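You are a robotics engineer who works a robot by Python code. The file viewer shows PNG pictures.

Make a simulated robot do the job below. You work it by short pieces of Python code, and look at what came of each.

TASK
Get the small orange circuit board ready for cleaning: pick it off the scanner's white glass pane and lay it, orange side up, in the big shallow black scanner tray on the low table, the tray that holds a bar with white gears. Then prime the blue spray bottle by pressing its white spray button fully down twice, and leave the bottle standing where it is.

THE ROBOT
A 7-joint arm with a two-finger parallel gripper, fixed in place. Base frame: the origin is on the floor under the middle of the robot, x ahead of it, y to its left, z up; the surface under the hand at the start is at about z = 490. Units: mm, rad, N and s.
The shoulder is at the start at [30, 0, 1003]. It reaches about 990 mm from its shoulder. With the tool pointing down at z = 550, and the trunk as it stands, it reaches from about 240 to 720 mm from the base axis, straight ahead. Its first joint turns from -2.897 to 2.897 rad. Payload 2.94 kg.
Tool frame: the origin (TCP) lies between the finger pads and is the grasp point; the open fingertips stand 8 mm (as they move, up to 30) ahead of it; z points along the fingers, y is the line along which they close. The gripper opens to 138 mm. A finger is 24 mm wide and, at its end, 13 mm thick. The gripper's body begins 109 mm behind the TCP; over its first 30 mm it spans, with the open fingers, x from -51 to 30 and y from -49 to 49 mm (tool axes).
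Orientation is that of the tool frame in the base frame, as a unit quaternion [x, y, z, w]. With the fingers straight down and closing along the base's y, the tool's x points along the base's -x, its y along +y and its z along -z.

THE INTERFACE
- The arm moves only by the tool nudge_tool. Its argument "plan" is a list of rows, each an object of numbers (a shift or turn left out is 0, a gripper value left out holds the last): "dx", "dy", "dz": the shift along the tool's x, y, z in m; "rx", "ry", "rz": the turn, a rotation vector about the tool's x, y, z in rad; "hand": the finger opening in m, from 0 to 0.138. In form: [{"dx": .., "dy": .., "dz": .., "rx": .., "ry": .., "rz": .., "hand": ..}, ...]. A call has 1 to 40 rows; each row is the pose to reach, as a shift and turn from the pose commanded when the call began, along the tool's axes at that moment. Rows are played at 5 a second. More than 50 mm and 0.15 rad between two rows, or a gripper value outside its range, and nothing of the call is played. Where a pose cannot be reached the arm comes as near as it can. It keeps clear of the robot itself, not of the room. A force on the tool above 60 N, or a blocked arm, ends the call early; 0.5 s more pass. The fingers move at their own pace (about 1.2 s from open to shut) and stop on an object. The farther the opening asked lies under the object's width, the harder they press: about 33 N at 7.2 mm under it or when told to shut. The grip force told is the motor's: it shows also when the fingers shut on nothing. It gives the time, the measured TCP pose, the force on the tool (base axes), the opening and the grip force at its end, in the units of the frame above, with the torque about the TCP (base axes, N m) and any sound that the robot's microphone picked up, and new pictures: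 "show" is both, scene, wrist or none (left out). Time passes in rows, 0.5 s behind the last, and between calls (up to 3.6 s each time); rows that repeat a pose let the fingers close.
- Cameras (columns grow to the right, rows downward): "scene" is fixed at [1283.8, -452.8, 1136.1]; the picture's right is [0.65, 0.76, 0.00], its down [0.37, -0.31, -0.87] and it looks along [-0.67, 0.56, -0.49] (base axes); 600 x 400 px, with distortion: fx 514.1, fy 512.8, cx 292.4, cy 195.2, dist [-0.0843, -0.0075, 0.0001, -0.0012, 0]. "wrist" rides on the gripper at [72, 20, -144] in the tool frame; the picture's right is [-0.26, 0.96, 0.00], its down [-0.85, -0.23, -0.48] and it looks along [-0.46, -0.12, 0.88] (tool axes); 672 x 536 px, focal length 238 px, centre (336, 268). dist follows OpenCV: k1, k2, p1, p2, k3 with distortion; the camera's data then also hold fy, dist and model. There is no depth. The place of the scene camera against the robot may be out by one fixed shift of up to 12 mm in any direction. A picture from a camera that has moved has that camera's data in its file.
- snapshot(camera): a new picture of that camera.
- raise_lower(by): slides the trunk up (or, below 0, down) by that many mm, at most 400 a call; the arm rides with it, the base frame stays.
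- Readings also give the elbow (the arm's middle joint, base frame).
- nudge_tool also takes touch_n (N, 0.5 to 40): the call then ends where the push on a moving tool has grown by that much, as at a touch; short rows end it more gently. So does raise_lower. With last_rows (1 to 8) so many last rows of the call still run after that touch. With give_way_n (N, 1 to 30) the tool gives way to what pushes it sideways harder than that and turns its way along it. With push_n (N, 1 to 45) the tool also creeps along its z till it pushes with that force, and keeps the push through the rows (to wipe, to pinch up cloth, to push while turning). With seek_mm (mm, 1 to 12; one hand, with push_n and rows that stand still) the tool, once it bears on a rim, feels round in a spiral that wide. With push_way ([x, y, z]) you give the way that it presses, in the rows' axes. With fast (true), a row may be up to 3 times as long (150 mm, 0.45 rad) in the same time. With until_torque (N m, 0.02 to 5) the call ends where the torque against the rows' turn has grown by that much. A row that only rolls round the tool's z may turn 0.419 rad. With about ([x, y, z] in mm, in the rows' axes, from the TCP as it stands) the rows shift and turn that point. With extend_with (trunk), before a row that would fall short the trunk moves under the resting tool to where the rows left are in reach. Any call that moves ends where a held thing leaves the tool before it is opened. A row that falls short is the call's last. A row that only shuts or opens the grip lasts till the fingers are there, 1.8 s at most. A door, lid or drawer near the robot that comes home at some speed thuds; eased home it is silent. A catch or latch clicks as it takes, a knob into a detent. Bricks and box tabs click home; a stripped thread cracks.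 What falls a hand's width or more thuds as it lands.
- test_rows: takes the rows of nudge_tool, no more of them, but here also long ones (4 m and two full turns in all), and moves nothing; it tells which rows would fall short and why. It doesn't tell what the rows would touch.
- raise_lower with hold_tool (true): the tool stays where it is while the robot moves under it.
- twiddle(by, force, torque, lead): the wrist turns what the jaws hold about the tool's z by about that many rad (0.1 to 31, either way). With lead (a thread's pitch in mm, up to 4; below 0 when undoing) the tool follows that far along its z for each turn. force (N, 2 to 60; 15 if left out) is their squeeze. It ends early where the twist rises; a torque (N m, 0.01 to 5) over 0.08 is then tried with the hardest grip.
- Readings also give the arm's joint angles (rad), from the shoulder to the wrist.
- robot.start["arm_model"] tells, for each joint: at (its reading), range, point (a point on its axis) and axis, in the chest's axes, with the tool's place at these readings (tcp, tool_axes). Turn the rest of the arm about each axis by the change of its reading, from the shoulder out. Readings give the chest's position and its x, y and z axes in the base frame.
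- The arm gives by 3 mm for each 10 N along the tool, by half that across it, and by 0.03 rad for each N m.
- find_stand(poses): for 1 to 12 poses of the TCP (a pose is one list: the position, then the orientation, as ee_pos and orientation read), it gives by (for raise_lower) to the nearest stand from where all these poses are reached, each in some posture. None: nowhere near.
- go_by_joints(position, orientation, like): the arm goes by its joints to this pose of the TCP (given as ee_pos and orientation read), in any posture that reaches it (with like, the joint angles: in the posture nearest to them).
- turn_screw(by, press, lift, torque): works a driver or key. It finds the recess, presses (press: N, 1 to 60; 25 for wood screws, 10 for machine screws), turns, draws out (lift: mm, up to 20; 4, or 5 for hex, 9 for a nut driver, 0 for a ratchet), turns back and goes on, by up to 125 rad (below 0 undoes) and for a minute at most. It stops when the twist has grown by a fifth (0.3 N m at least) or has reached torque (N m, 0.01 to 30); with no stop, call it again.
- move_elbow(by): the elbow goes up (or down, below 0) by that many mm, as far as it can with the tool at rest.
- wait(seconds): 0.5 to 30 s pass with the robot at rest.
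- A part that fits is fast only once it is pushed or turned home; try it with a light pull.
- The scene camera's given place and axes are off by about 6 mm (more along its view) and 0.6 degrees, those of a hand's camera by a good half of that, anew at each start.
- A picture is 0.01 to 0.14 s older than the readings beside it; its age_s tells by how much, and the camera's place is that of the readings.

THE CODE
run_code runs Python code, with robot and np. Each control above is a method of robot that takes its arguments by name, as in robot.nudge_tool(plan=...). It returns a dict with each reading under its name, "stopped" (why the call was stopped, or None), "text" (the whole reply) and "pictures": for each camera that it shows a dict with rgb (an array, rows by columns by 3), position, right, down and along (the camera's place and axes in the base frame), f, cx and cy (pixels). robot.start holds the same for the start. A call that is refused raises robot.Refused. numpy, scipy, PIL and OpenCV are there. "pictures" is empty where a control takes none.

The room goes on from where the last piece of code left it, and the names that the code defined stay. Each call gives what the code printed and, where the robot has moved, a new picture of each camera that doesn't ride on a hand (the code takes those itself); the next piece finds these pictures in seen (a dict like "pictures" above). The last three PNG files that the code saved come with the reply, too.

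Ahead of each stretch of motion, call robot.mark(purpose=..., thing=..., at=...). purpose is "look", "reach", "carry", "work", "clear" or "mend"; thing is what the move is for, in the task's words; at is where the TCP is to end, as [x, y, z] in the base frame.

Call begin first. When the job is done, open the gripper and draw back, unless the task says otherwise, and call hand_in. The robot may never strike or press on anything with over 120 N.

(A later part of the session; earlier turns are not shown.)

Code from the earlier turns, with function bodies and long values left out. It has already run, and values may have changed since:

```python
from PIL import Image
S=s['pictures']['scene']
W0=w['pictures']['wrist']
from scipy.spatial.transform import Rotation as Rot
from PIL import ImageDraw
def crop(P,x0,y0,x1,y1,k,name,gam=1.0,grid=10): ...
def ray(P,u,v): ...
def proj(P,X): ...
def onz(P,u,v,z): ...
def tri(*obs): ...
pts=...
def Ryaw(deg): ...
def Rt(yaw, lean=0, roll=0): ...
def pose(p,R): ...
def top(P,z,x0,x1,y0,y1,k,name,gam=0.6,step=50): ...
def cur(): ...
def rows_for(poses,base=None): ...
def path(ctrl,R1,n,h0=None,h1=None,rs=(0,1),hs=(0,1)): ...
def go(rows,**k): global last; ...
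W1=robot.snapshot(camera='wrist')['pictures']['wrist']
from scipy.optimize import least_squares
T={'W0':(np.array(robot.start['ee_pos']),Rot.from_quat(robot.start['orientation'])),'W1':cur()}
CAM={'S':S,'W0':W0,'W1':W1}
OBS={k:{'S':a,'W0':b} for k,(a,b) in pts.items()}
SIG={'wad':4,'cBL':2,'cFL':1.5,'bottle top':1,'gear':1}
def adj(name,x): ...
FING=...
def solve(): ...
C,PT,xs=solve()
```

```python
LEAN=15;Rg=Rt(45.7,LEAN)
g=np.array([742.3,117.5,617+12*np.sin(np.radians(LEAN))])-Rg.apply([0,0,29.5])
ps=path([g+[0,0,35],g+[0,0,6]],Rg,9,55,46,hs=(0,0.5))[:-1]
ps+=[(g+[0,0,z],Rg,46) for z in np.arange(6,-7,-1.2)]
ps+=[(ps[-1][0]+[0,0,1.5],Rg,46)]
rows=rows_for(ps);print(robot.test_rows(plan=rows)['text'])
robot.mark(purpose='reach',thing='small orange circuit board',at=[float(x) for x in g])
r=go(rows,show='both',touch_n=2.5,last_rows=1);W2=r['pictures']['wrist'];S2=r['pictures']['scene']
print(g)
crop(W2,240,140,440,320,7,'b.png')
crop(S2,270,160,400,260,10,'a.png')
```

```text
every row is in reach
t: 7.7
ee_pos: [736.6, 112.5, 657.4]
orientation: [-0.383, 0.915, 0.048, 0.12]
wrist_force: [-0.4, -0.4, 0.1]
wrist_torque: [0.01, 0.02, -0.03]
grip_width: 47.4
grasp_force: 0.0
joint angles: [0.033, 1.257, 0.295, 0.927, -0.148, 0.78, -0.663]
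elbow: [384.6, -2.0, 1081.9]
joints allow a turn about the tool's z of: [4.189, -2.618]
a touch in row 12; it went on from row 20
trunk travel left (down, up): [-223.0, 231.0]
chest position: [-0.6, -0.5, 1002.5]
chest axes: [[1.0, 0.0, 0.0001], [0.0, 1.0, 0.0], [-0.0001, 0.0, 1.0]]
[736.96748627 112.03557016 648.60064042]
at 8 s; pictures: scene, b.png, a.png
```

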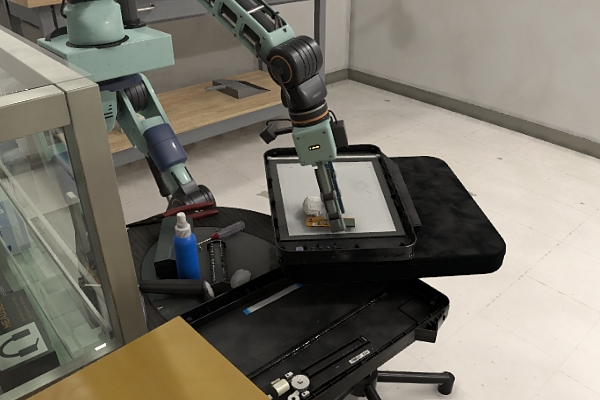

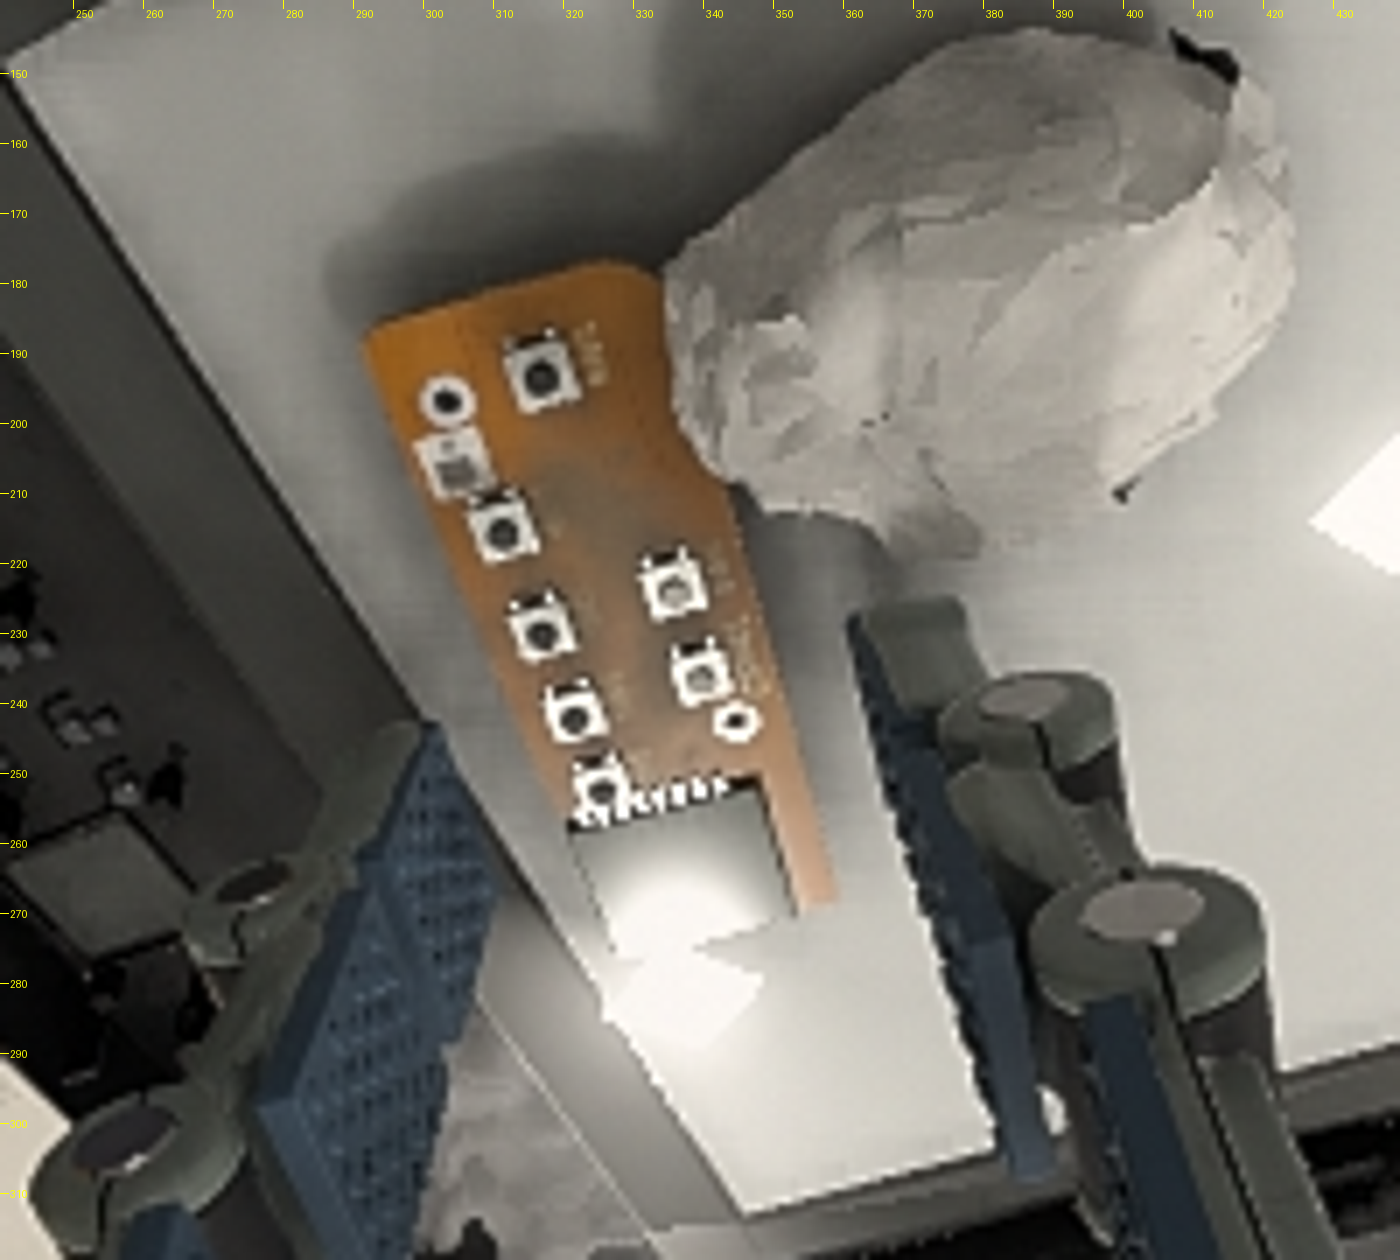

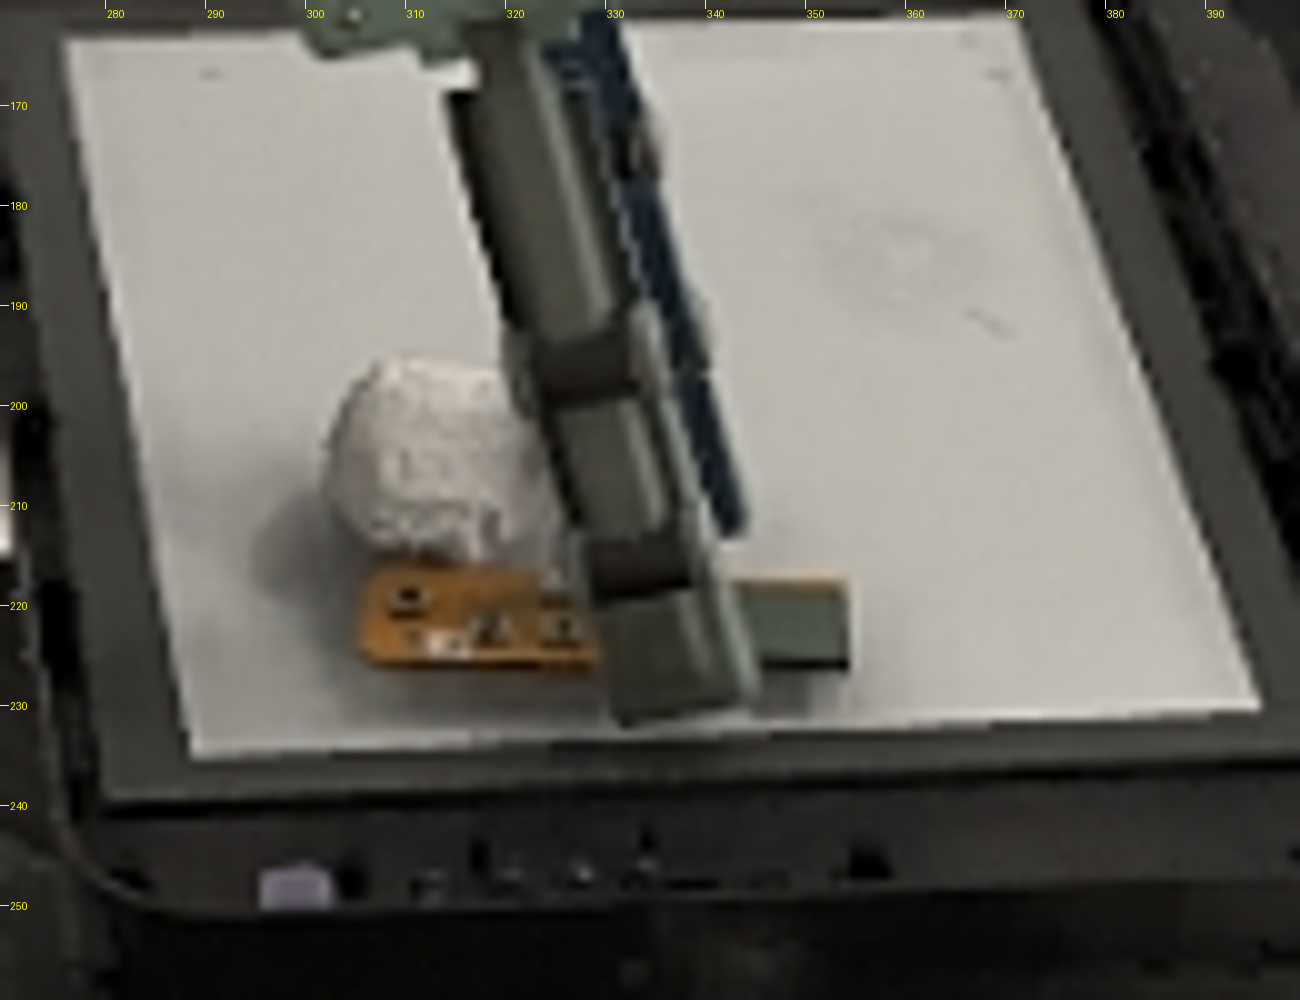

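```python
T['W2']=cur();CAM['W2']=W2
p,R=T['W2'];print(R.inv().apply(W2['position']-p).round(1),W2['position'])
for k,v in {'paneFL':(240,149),'paneFR':(346,313.5),'btn1':(317,193.5),'btn_a':(311.4,215.6),'btn_b':(317,230.2),'btn_c':(321.7,242.3),'btn_d':(325.8,252.6),
 'cFL':(290.7,187),'cBR':(359.2,268.4),'wad':(379,181.5),'wb1':(335.8,223.8),'wb2':(339.8,236.4)}.items(): OBS[k]['W2']=v
OBS['hole1']={'W1':(308.2,195.8),'W2':(303.5,196.9),'S':(310.9,223.4)}
OBS['hole2']={'W1':(337.6,230.7),'W2':(344.8,242.6),'S':(336.6,218.9)}
OBS['wadspot']={'W1':(377.3,207),'W2':(399.7,210.2)}
FING+=[('W2','W2',(11.5,23.7),2,(360.4,227.6)),('W2','W2',(11.5,-23.7),2,(302.2,242.3)),('W2','W2',(-11.5,-23.7),2,(311.3,266.2)),
 ('S','W2',(12,-36),2,(331.4,232.3)),('S','W2',(-12,-36),2,(345.3,229.5)),('S','W2',(-11.5,23.7),2,(344.3,212.6))]
# tool places from the cameras' own data (less reading noise)
for k in T:
    T[k]=(CAM[k]['position']-T[k][1].apply([72,19.7,-144.3]),T[k][1]);print(k,T[k][0].round(1))
C,PT,xs=solve()
for k,v in PT.items(): print(k,v.round(1))
p,R=T['W2']
for sx in (12,-12):
  for sy in (23.7,-23.7): print(sx,sy,(p+R.apply([sx,sy,xs[14]])).round(1))
acc=np.mean([robot.snapshot(camera='scene')['pictures']['scene']['rgb'].astype(float) for i in range(8)],0)
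crop(dict(rgb=acc),270,200,365,255,16,'a.png',0.6)
Image.fromarray((255*(W2['rgb']/255.)**0.6).astype(np.uint8)).resize((1344,1072),Image.LANCZOS).save('w.png')
```

```text
[  73.2   20.7 -142.6] [646.2  51.  776.4]
W0 [498.9 105.5 825.3]
W1 [712.1  96.3 714.8]
W2 [735.4 112.7 655.4]
cost 41.77488867865192 212 max 4.302651792318356
[-2.2483 34.4212 -3.311   0.0149  0.0077  0.0078 -1.971  -0.9675 -4.4709
  0.0026  0.0151  0.0123  8.591  31.6932 32.0709 30.    ]
[-0.2 -1.7  0.6 -2.5  0.1  2.  -0.   1.2 -0.7 -0.4  1.   0.6  0.7  0.6
  0.7  0.2  0.3 -0.5 -0.3  0.2 -1.7 -1.3 -0.3 -0.4 -0.4 -0.1 -1.2 -0.5
 -1.9 -0.2 -1.9 -0.1]
paneFL [708.5  30.9 613. ]
paneFR [824.9 184.4 614.5]
paneBL [465.2 200.6 618.7]
paneBR [600.8 370.9 620.6]
btn1 [706.9  84.5 624.7]
btn_a [724.2  88.9 624.5]
btn_b [733.2  98.2 624.8]
btn_c [741.5 106.7 625. ]
btn_d [749.2 114.8 625. ]
cFL [713.   67.6 620.5]
cBL [692.   87.  623.2]
cBR [753.1 152.  622.6]
lcdFR [774.3 130.5 624.3]
wad [678.9 115.3 629.5]
bottle top [553.6 -95.4 638.2]
ribbon [699.6 -64.4 486. ]
gear [ 897.3 -109.2  504.3]
spot [501.4 213.3 618.4]
spot2 [602.3 354.  619.8]
lav [757.2  14.6 610. ]
wb1 [721.3 108.1 625.2]
wb2 [729.6 116.6 625.7]
hole1 [715.   78.2 621.6]
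hole2 [734.9 124.8 622.2]
wadspot [682.1 129.1 649.3]
12 23.7 [716.3 126.8 621.3]
12 -23.7 [750.   93.5 621.5]
-12 23.7 [732.5 143.4 627.4]
-12 -23.7 [766.3 110.1 627.6]
at 8 s; pictures: a.png, w.png
```

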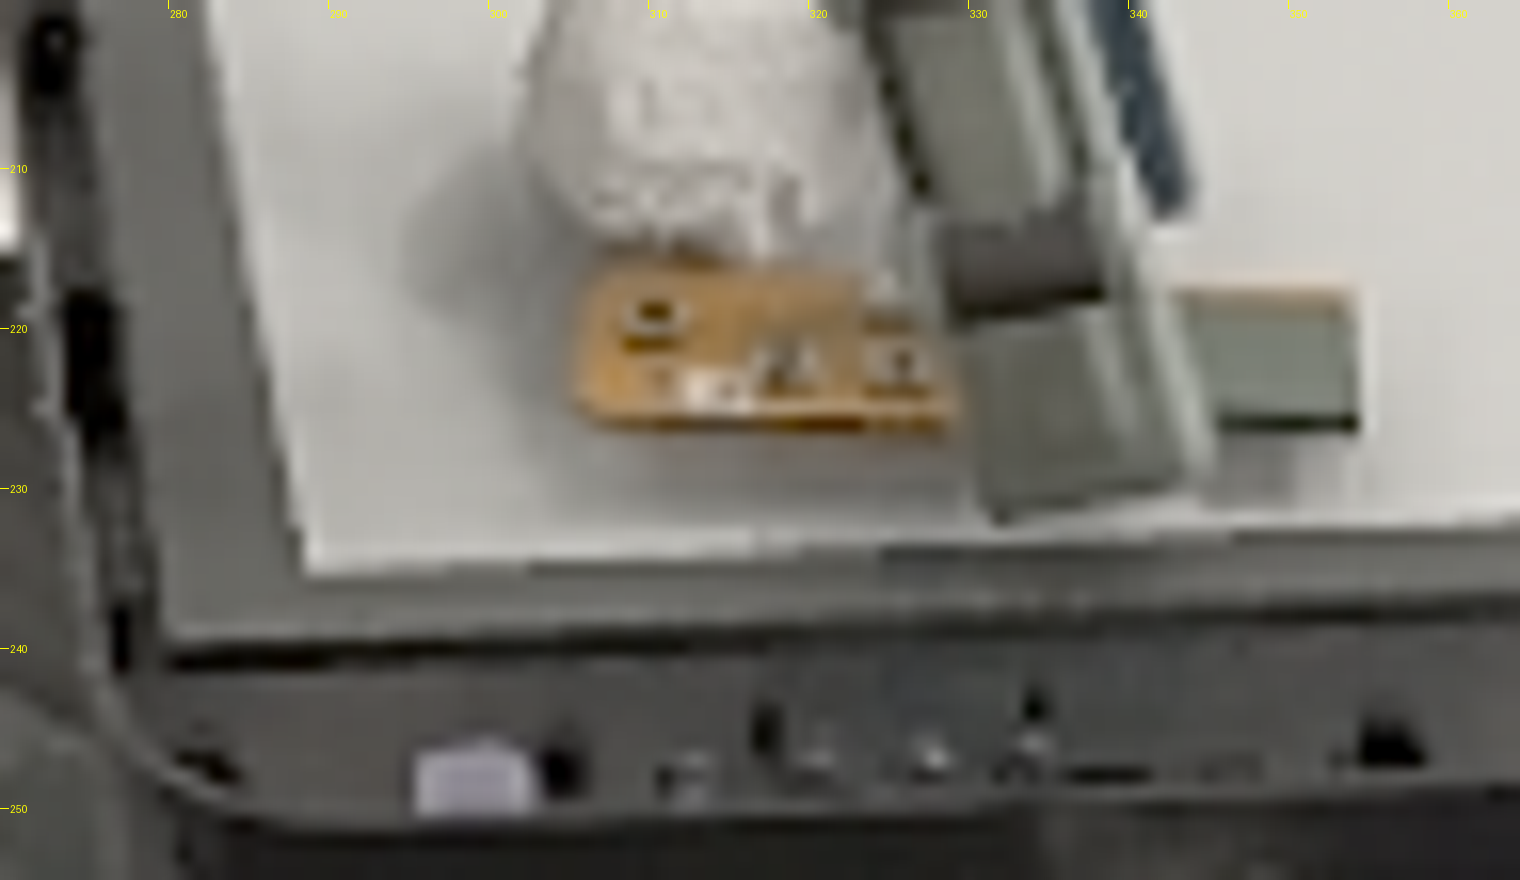

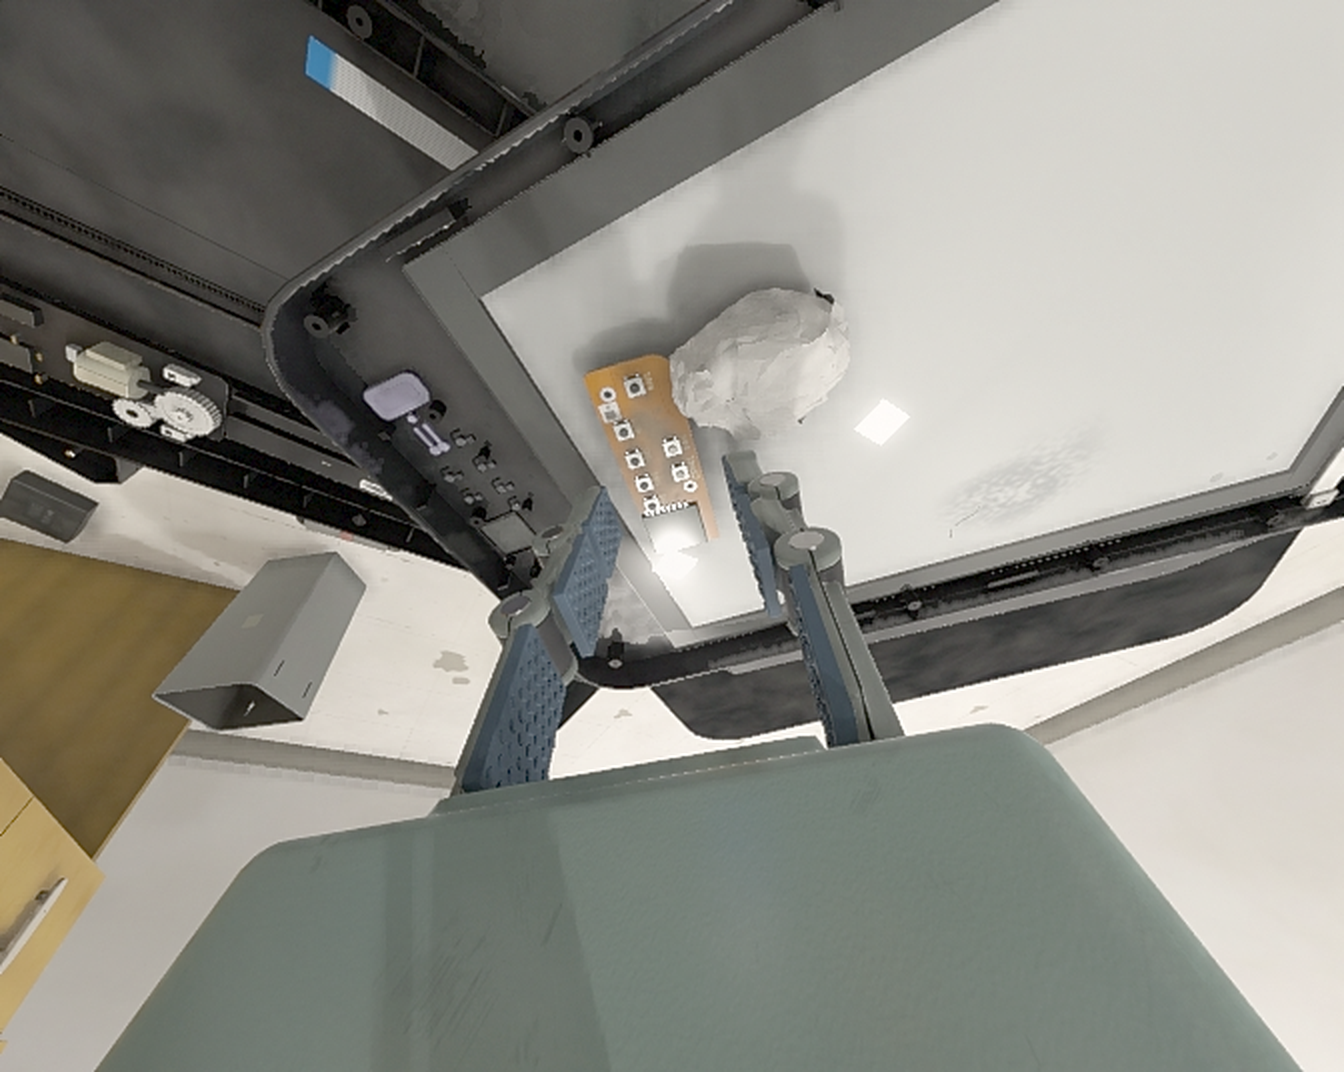

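```python
T['W0']=(np.array(robot.start['ee_pos']),T['W0'][1]);T['W1']=(np.array([711.3,95.5,715.1]),T['W1'][1]);T['W2']=cur()
for k,v in {'lav':(198,198.3),'gear':(92.5,207),'ribbon':(160,31.3),'paneBR':(644.5,234.5),'spot2':(636,228)}.items(): OBS[k]['W2']=v
OBS['glassFL']={'S':(279.5,239.8),'W0':(315,320.5),'W1':(238.5,149.5),'W2':(201.5,132.5)}
SIG.update(lav=1,ribbon=1,glassFL=1,paneBR=1,spot2=1,paneFR=0.8)
m0=np.array([72,20,-144.]);al=np.array([-0.4587,-0.1257,0.8797]);ri=np.array([-0.2636,0.9647,0]);ri-=al*(ri@al)/(al@al)
M0=Rot.from_matrix(np.stack([ri,np.cross(al,ri),al],1))
def solve2(level=('paneFL','paneFR','paneBL','paneBR')):
    keys=list(OBS);ws=list(T);nw=len(ws);X0=[tri(*[(CAM[c],*uv) for c,uv in OBS[k].items()])[0] for k in keys];o0=20+6*nw
    def build(x):
        C={'S':adj('S',x)};TT={}
        for i,w in enumerate(ws):
            e=x[20+6*i:26+6*i];p=T[w][0]+e[:3];R=T[w][1]*Rot.from_rotvec(e[3:]);TT[w]=(p,R)
            P=dict(CAM[w]);P['position']=p+R.apply(m0+x[6:9]);P['right'],P['down'],P['along']=(R*M0*Rot.from_rotvec(x[9:12])).as_matrix().T;C[w]=P
        return C,TT
    def res(x):
        C,TT=build(x);r=[x[:3]/8,x[3:6]/0.008,x[6:9]/2.5,x[9:12]/0.005,[(x[12]-8)/1,(x[13]-28)/2],(x[14:19]-29.5)/1,[x[19]/1]]
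        for i,w in enumerate(ws):
            e=x[20+6*i:26+6*i];p,R=TT[w];P=CAM[w]
            r+=[e[:3]/0.8,e[3:]/0.003,(p+R.apply(m0)-P['position'])/0.8,((R*M0).inv()*Rot.from_matrix(np.stack([P['right'],P['down'],P['along']],1))).as_rotvec()/0.003]
        X=x[o0:].reshape(-1,3);z=np.array([X[keys.index(k),2] for k in level]);r.append((z-z.mean())/0.7)
        for i,k in enumerate(keys):
            for c,uv in OBS[k].items(): r.append((proj(C[c],X[i])-uv)/SIG.get(k,0.5))
        for c,t,xy,j,uv in FING:
            r.append((proj(C[c],TT[t][0]+TT[t][1].apply([xy[0],xy[1]+np.sign(xy[1])*x[19],x[12+j]]))-uv)/0.8)
        return np.concatenate(r)
    o=least_squares(res,np.concatenate([np.zeros(12),[8,28,29,29,29,29,29,0],np.zeros(6*nw),np.ravel(X0)]),loss='soft_l1',f_scale=2,x_scale='jac')
    x=o.x;print('cost',o.cost,len(o.fun),'max',abs(o.fun).max());print(x[:20].round(4));print(x[20:o0].reshape(-1,6).round(4));print(o.fun[-2*len(FING):].round(1))
    C,TT=build(x);return C,TT,dict(zip(keys,x[o0:].reshape(-1,3))),x
C,TT,PT,xs=solve2()
for k,v in PT.items(): print(k,v.round(1))
p,R=TT['W2']
for sx in (12,-12):
  for sy in (23.7,-23.7): print(sx,sy,(p+R.apply([sx,sy,xs[14]])).round(1))
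```

```text
cost 18.836070625692717 274 max 1.8016222768198518
[ 0.7223 14.413   0.9209 -0.004   0.0037  0.0086  3.6747  1.2381 -4.1741
 -0.0043  0.0038 -0.0021  7.6842 29.2459 29.8629 29.5    29.5    29.5
 29.5    -0.0306]
[[-0.1245 -0.3494  0.7724  0.     -0.0015  0.001 ]
 [-0.1084  0.8384  0.0131 -0.001   0.0005 -0.0008]
 [-0.2017 -0.252  -0.9222 -0.     -0.0018 -0.0009]]
[ 0.  -0.1  0.4 -0.9 -0.3  0.2 -0.6 -0.6 -0.2  0.4  0.8  0.4  0.4  0.6
  0.4  0.7  0.1 -0.  -0.3 -0.3 -0.6  0.   0.3  0.  -0.1  0.5 -0.5  0.1
 -1.1  0.5 -1.  -0.2]
paneFL [708.8  30.  617.6]
paneFR [824.2 182.6 617.8]
paneBL [466.3 197.1 617.6]
paneBR [600.3 368.  617.7]
btn1 [706.9  83.  628.3]
btn_a [724.   87.5 628.2]
btn_b [732.9  96.7 628.5]
btn_c [741.1 105.2 628.5]
btn_d [748.8 113.2 628.5]
cFL [713.   66.4 624.5]
cBL [692.4  85.1 626.7]
cBR [752.6 150.2 625.6]
lcdFR [773.3 129.3 627.6]
wad [679.  113.6 632.2]
bottle top [556.4 -97.3 643.5]
ribbon [701.5 -66.1 491.8]
gear [ 897.5 -109.8  512.5]
spot [502.5 210.2 617.5]
spot2 [601.7 350.7 617.7]
lav [753.9  14.3 619.5]
wb1 [721.1 106.4 628.6]
wb2 [729.3 114.9 629. ]
hole1 [715.   76.8 625.3]
hole2 [734.6 123.1 625.4]
wadspot [685.5 134.2 640.2]
glassFL [710.5   8.4 618.8]
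12 23.7 [716.9 126.  624.4]
12 -23.7 [750.7  92.8 624.6]
-12 23.7 [733.1 142.5 630.6]
-12 -23.7 [766.9 109.3 630.8]
at 8 s; pictures: none, as the robot has not moved
```

```python
def rel(steps):
    R=cur()[1];out=[]
    for d,h in steps:
        v=R.inv().apply(d)/1000;row=dict(dx=float(v[0]),dy=float(v[1]),dz=float(v[2]))
        if h is not None: row['hand']=h/1000
        out.append(row)
    return out
robot.mark(purpose='reach',thing='small orange circuit board',at=[736.6,112.0,654.0])
r=go(rel([((0,-0.2,-1.3),42),((0,-0.4,-2.6),37),((0,-0.4,-2.6),37)]))
if 1.2<r['wrist_force'][2]<8:
    r=go(rel([((0,0,0),24)]),show='both');W3=r['pictures']['wrist'];S3=r['pictures']['scene']
    crop(W3,240,140,440,320,7,'b.png')
```

```text
t: 8.4
ee_pos: [737.2, 112.0, 656.0]
orientation: [-0.383, 0.915, 0.048, 0.12]
wrist_force: [-0.8, 0.3, 1.6]
wrist_torque: [0.03, 0.07, -0.02]
grip_width: 37.1
grasp_force: 0.2
joint angles: [0.033, 1.26, 0.295, 0.925, -0.148, 0.78, -0.665]
elbow: [384.6, -2.0, 1081.9]
joints allow a turn about the tool's z of: [4.189, -2.618]
trunk travel left (down, up): [-223.0, 231.0]
chest position: [-0.7, -0.5, 1002.5]
chest axes: [[1.0, 0.0, 0.0002], [0.0, 1.0, 0.0], [-0.0002, 0.0, 1.0]]
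t: 9.6
ee_pos: [737.7, 112.9, 656.0]
orientation: [-0.383, 0.915, 0.048, 0.12]
wrist_force: [0.3, -0.2, 2.3]
mean force: [-0.29, 0.25, 1.93]
wrist_torque: [0.01, -0.01, 0.01]
grip_width: 29.9
grasp_force: 19.9
joint angles: [0.035, 1.26, 0.295, 0.923, -0.148, 0.78, -0.667]
elbow: [385.4, -1.5, 1082.5]
joints allow a turn about the tool's z of: [4.189, -2.618]
trunk travel left (down, up): [-223.0, 231.0]
chest position: [-0.7, -0.6, 1002.5]
chest axes: [[1.0, 0.0, 0.0003], [0.0, 1.0, 0.0001], [-0.0003, -0.0001, 1.0]]
at 10 s; pictures: scene, b.png
```

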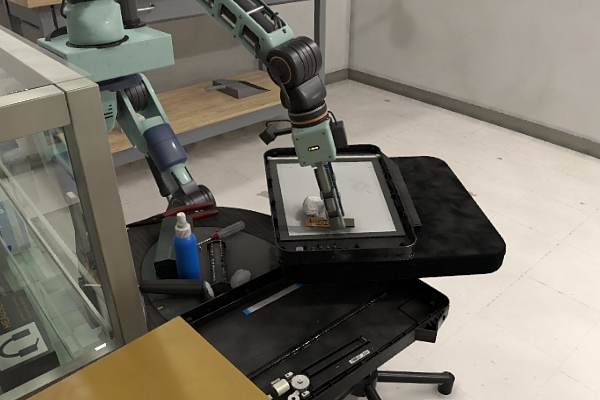

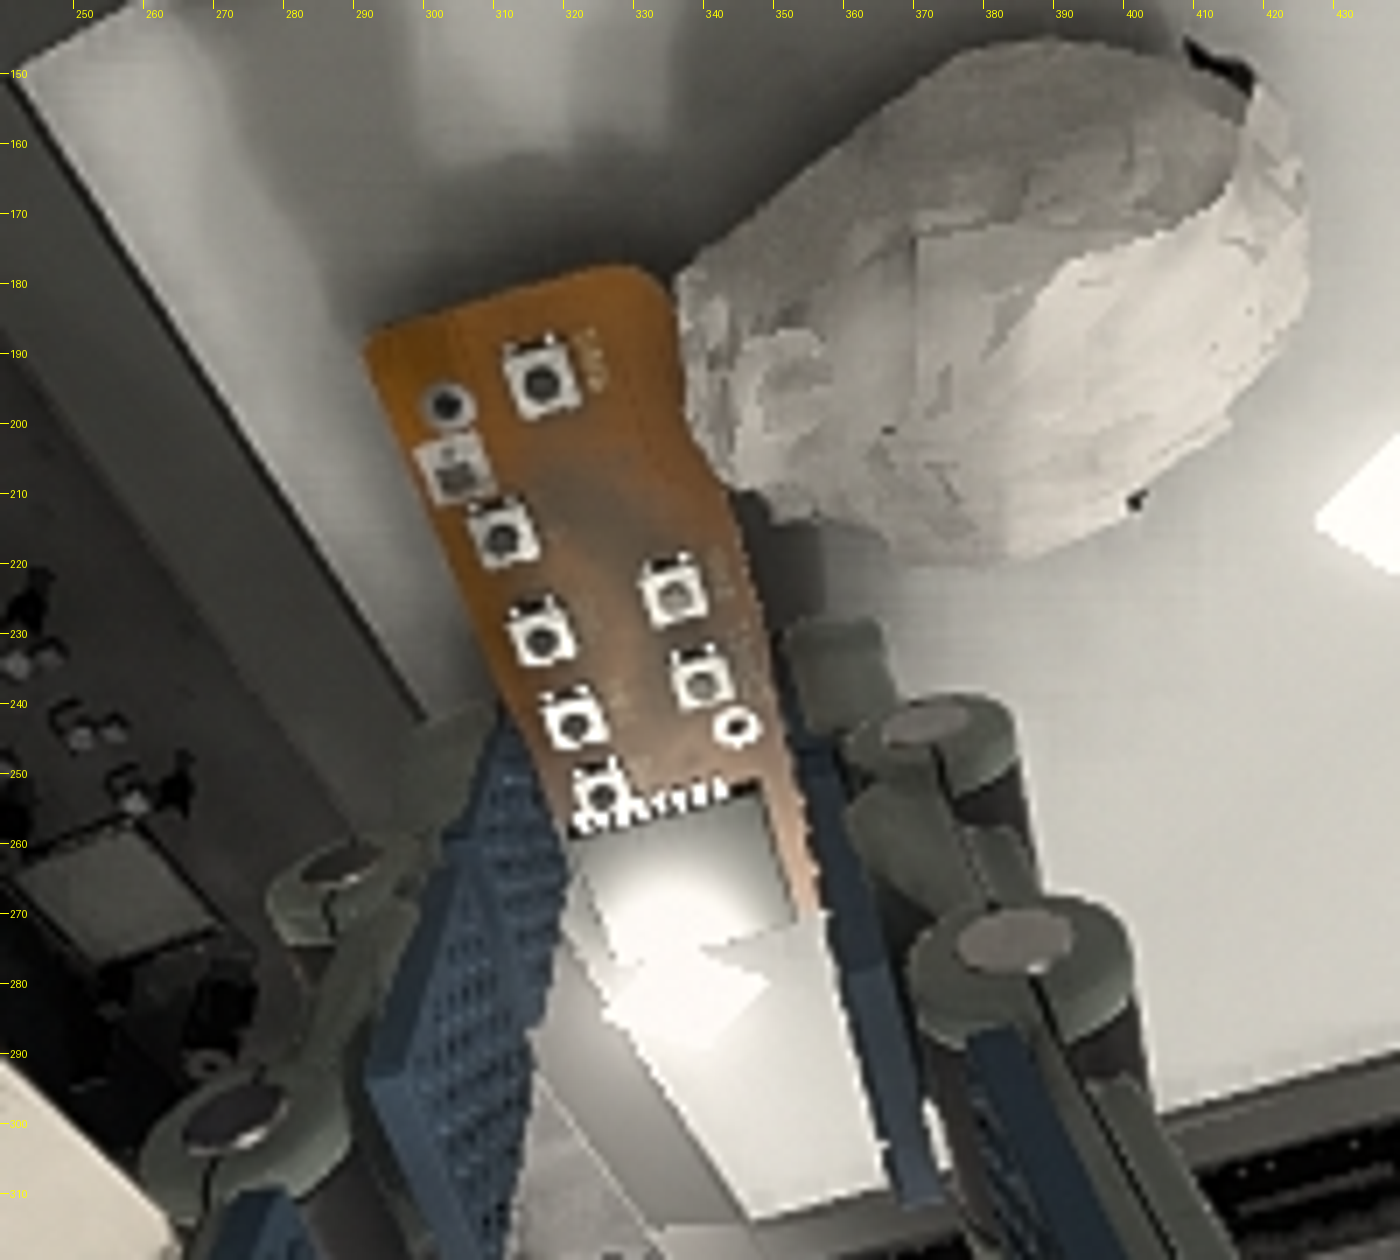

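```python
p,R=cur();zpick=656.0
e=p+[2,-12,38]
rows=rows_for(path([p+[4,-5,12],e],R,7));print(robot.test_rows(plan=rows)['text'])
robot.mark(purpose='carry',thing='small orange circuit board',at=[float(x) for x in e])
r=go(rows,show='both');W4=r['pictures']['wrist'];S4=r['pictures']['scene']
crop(W4,240,140,440,320,7,'b.png');crop(S4,270,150,400,260,10,'a.png')
print('rim',tri((C['S'],283,249.5),(C['W1'],188.5,180)),onz(C['W1'],188.5,180,640),onz(C['W0'],306,334,640),onz(C['W2'],131,165,640))
```

```text
every row is in reach
t: 11.5
ee_pos: [738.4, 101.0, 693.3]
orientation: [-0.383, 0.915, 0.049, 0.12]
wrist_force: [-0.5, 0.1, 0.1]
wrist_torque: [-0.03, 0.04, -0.02]
grip_width: 29.9
grasp_force: 19.5
joint angles: [0.058, 1.196, 0.304, 0.944, -0.141, 0.829, -0.677]
elbow: [378.3, -11.3, 1102.8]
joints allow a turn about the tool's z of: [4.189, -2.618]
trunk travel left (down, up): [-223.0, 231.0]
chest position: [-0.5, -0.5, 1002.5]
chest axes: [[1.0, 0.0, 0.0], [0.0, 1.0, 0.0], [0.0, 0.0, 1.0]]
rim (array([750.8, -18.2, 631.2]), [0.0, 0.0]) [745.1105661  -16.25294407 640.        ] [722.73166584 -11.54251289 640.        ] [736.59750424 -15.68618973 640.        ]
at 11 s; pictures: scene, b.png, a.png
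```

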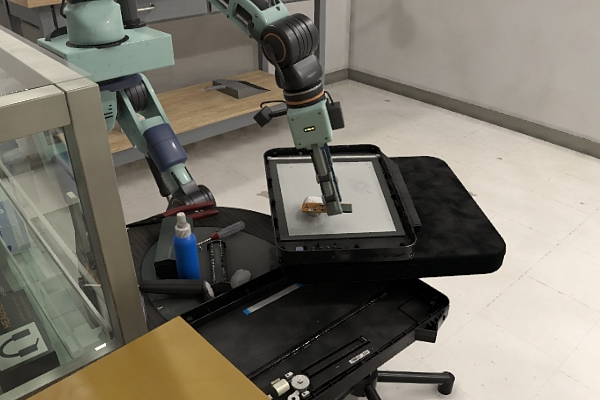

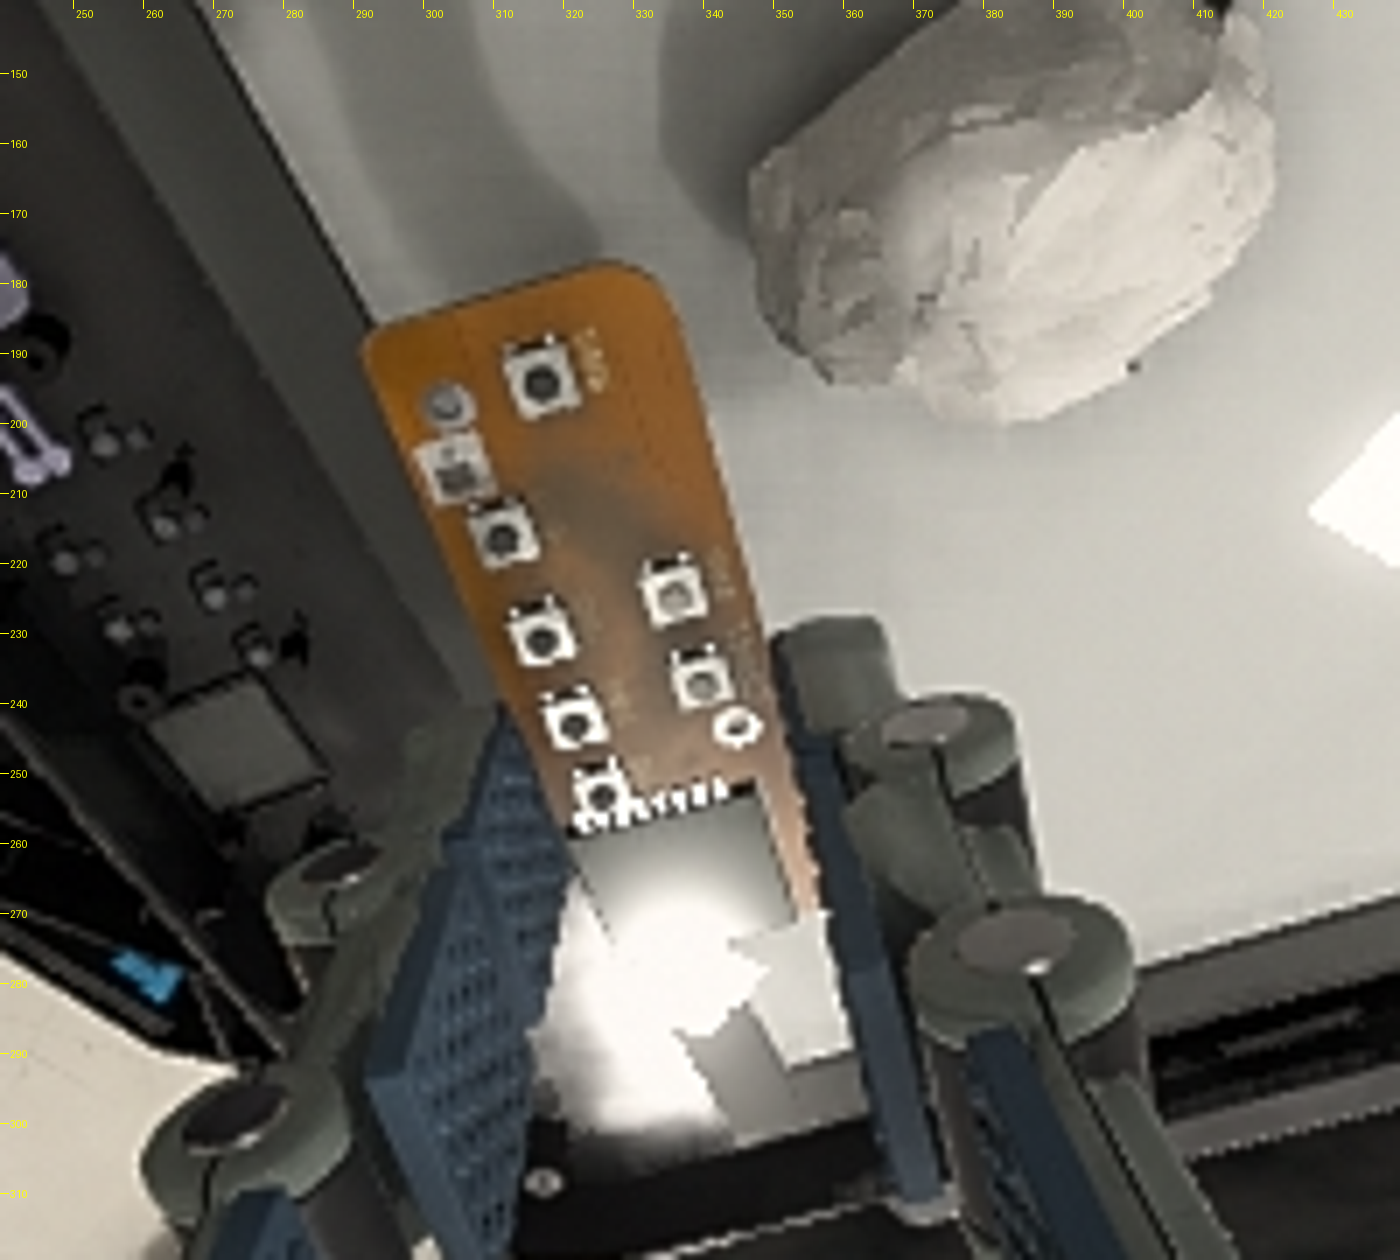

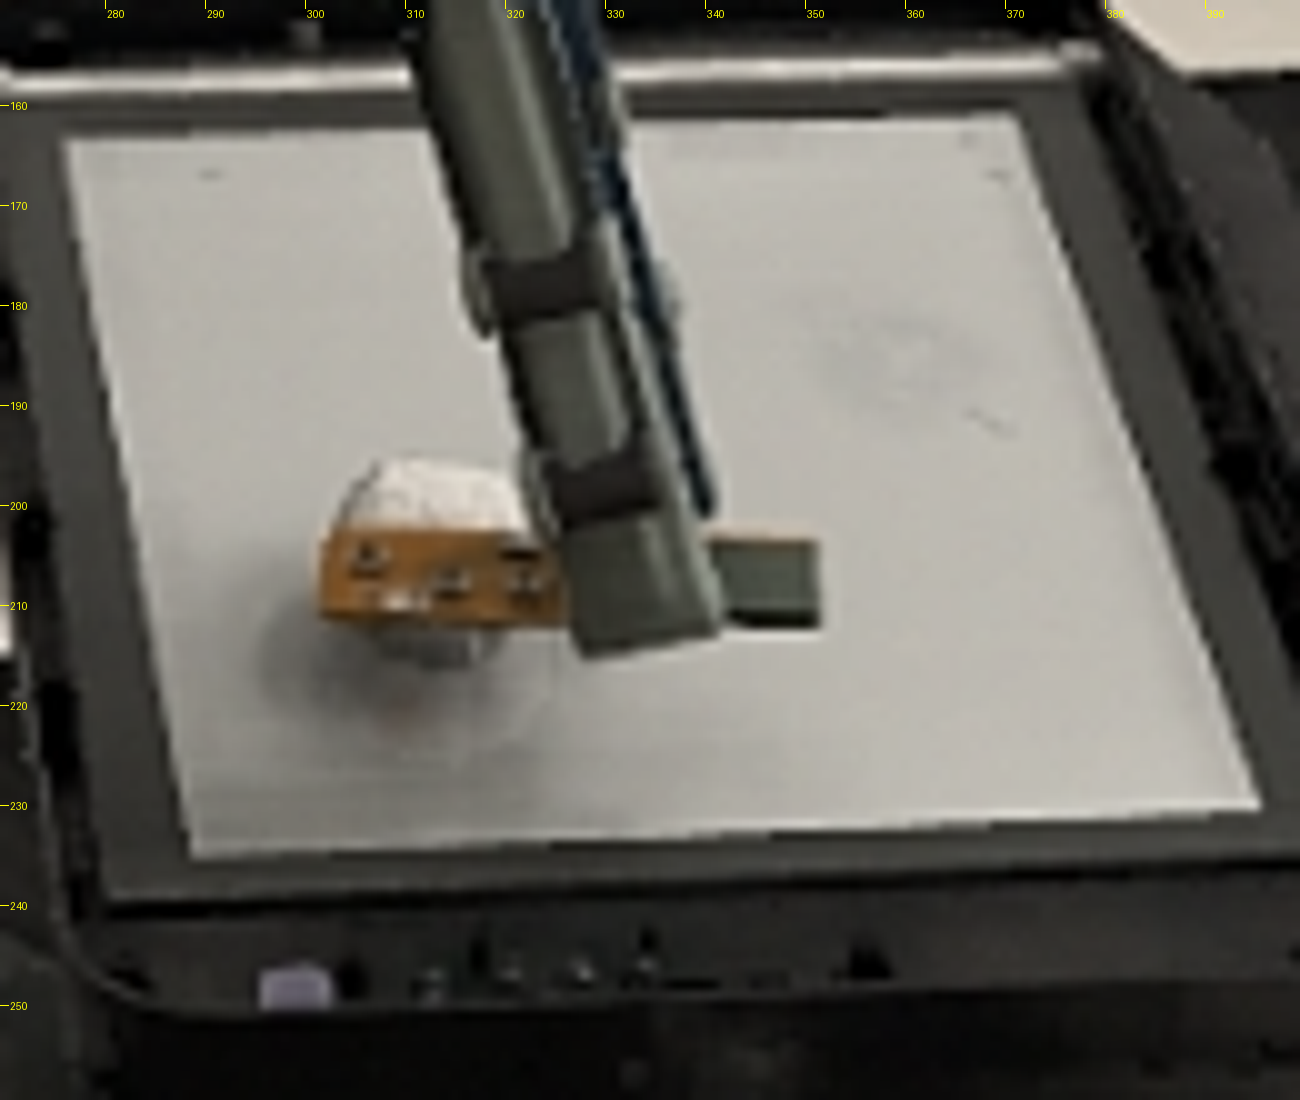

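```python
p,R=cur()
im=crop(S4,235,20,385,170,8,'a.png',0.7)
d=ImageDraw.Draw(im)
for x in range(-80,141,20):
    for z in range(-280,-79,20):
        q=proj(C['S'],p+R.apply([x,20,z]));X,Y=(q[0]-235+.5)*8,(q[1]-20+.5)*8
        d.ellipse([X-2,Y-2,X+2,Y+2],fill='red')
        if x%40==0 and z%40==0:d.text((X+3,Y),'%d,%d'%(x,z),fill='red')
im.save('a.png')
print('cabinet foot',onz(C['W0'],172,55,0),onz(C['W0'],187,85,0))
for z in (900,930,960,990): print(onz(C['S'],98,84,z).round(),onz(C['S'],0,25,z).round())
print('desk',[onz(C['S'],179.5,315.5,z).round() for z in (720,750)])
```

```text
cabinet foot [  72.28735652 -307.93970703    0.        ] [ 151.23010618 -304.04854598    0.        ]
[ 537. -195.  900.] [-134. -180.  900.]
[ 638. -230.  930.] [  58. -217.  930.]
[ 739. -265.  960.] [ 249. -254.  960.]
[ 840. -300.  990.] [ 440. -291.  990.]
desk [array([ 871., -269.,  720.]), array([ 902., -283.,  750.])]
at 11 s; pictures: a.png
```

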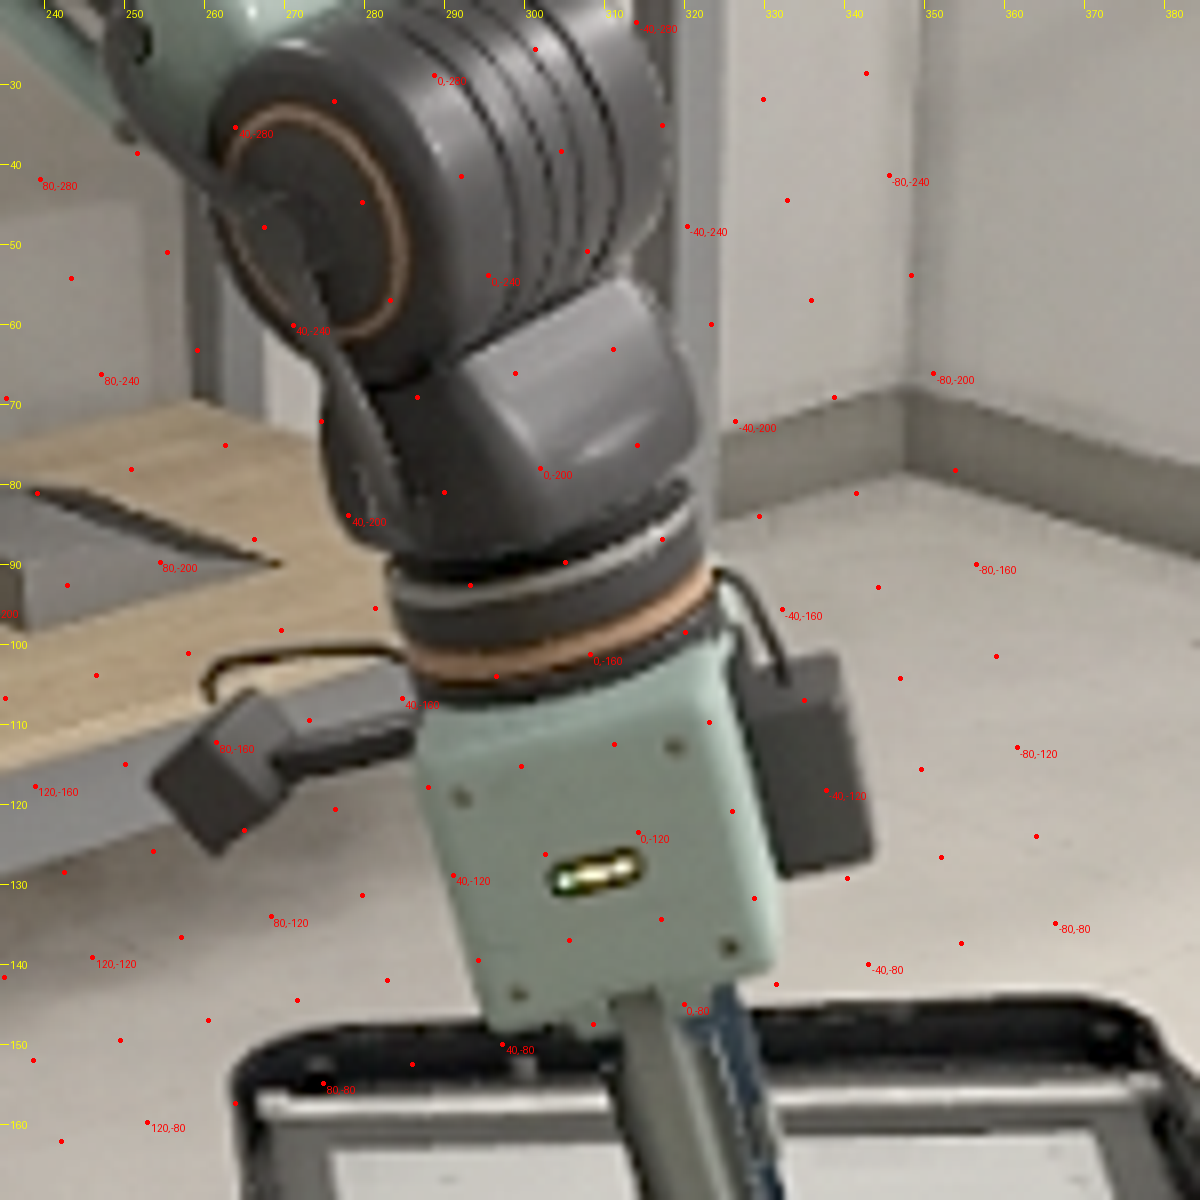

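```python
Rp=Rt(-3,LEAN);q=np.array([749.5,-116,523.5])
ps=path([(735,-30,705),(740,-135,735),(749.5,-116,650),q+[0,0,16]],Rp,20,rs=(0,0.65))
ok=True
for p,R,h in ps:
    cs=np.array([p+R.apply([x,y,33.2-0.268*x]) for x in (57,-30) for y in (28,-28)])
    if cs[:,1].max()>-45 and cs[:,2].min()<648: ok=False;print('near rim',p.round(),cs[:,1].max(),cs[:,2].min())
rows=rows_for(ps);t=robot.test_rows(plan=rows+rows_for([(q+[0,0,-8],Rp,None)]))['text'];print(t,ok)
if ok and 'every row is in reach' in t:
    robot.mark(purpose='carry',thing='small orange circuit board',at=[float(x) for x in q])
    r=go(rows,show='both');W5=r['pictures']['wrist'];S5=r['pictures']['scene'];T5=cur()
    Image.fromarray((255*(W5['rgb']/255.)**0.6).astype(np.uint8)).resize((1344,1072),Image.LANCZOS).save('w.png')
```

```text
every row is in reach True
t: 15.9
ee_pos: [749.9, -117.0, 538.2]
orientation: [0.026, 0.991, -0.005, 0.131]
wrist_force: [0.6, -0.4, -1.0]
wrist_torque: [0.03, 0.01, -0.02]
grip_width: 29.9
grasp_force: 19.0
joint angles: [0.187, 1.513, 0.038, 0.717, -0.01, 0.649, -0.131]
elbow: [387.1, -68.5, 990.8]
joints allow a turn about the tool's z of: [3.491, -3.142]
trunk travel left (down, up): [-223.0, 231.0]
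chest position: [-0.5, -0.5, 1002.5]
chest axes: [[1.0, 0.0, 0.0], [0.0, 1.0, 0.0], [0.0, 0.0, 1.0]]
at 16 s; pictures: scene, w.png
```

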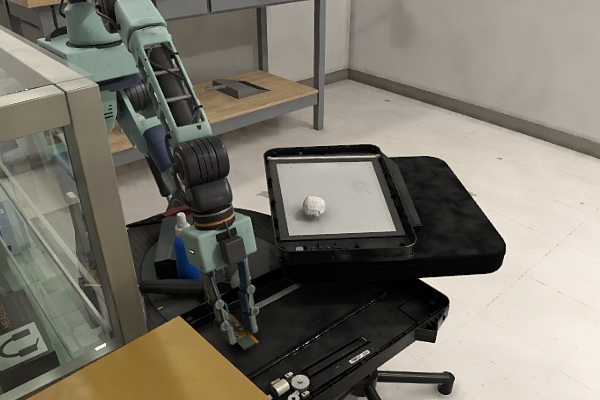

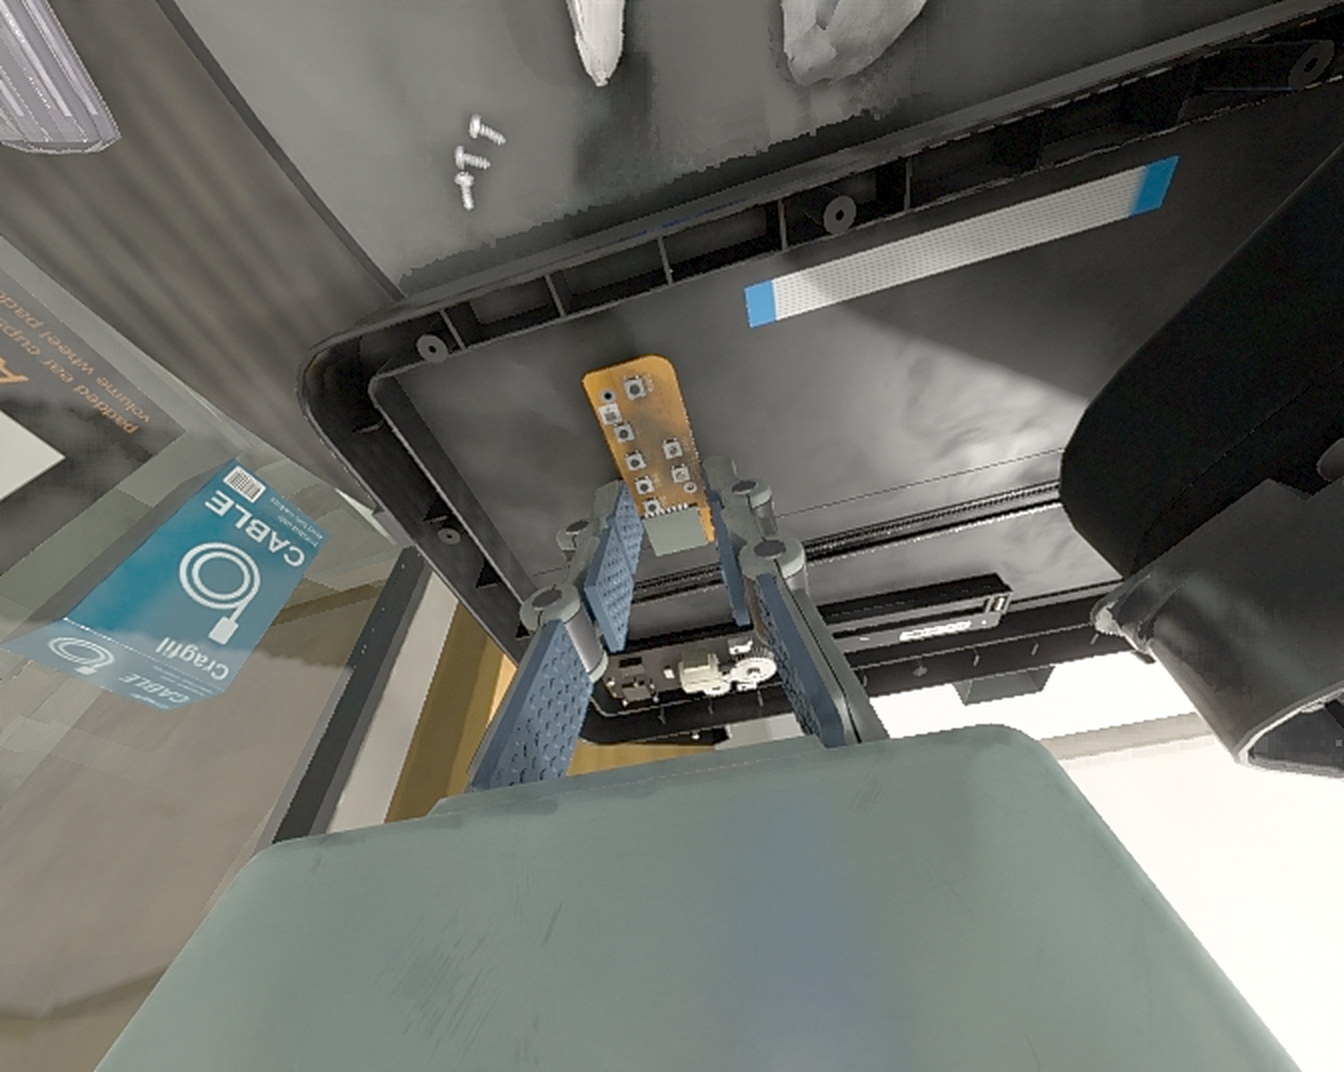

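```python
zs=[-3,-6.5,-9.5,-11.5]+list(np.arange(-12.7,-23,-1.2))
r=go(rel([((0,0,z),None) for z in zs]),touch_n=2.0,show='both');W6=r['pictures']['wrist'];S6=r['pictures']['scene']
crop(W6,240,140,440,320,6,'b.png',0.6);crop(S6,190,280,300,370,10,'a.png',0.5)
```

```text
t: 18.0
ee_pos: [749.8, -117.1, 525.0]
orientation: [0.026, 0.991, -0.005, 0.131]
wrist_force: [-1.0, 0.1, 1.1]
wrist_torque: [0.0, 0.0, -0.04]
grip_width: 29.9
grasp_force: 19.4
joint angles: [0.185, 1.559, 0.038, 0.663, -0.009, 0.66, -0.131]
elbow: [385.9, -62.6, 972.4]
joints allow a turn about the tool's z of: [3.491, -3.142]
trunk travel left (down, up): [-223.0, 231.0]
chest position: [-0.5, -0.5, 1002.5]
chest axes: [[1.0, 0.0, 0.0], [0.0, 1.0, 0.0], [0.0, 0.0, 1.0]]
stopped in row 8: the force on the tool changed by as much as was asked; the commanded pose now lies on the row's line, as far along as the tool got
at 18 s; pictures: scene, b.png, a.png
```

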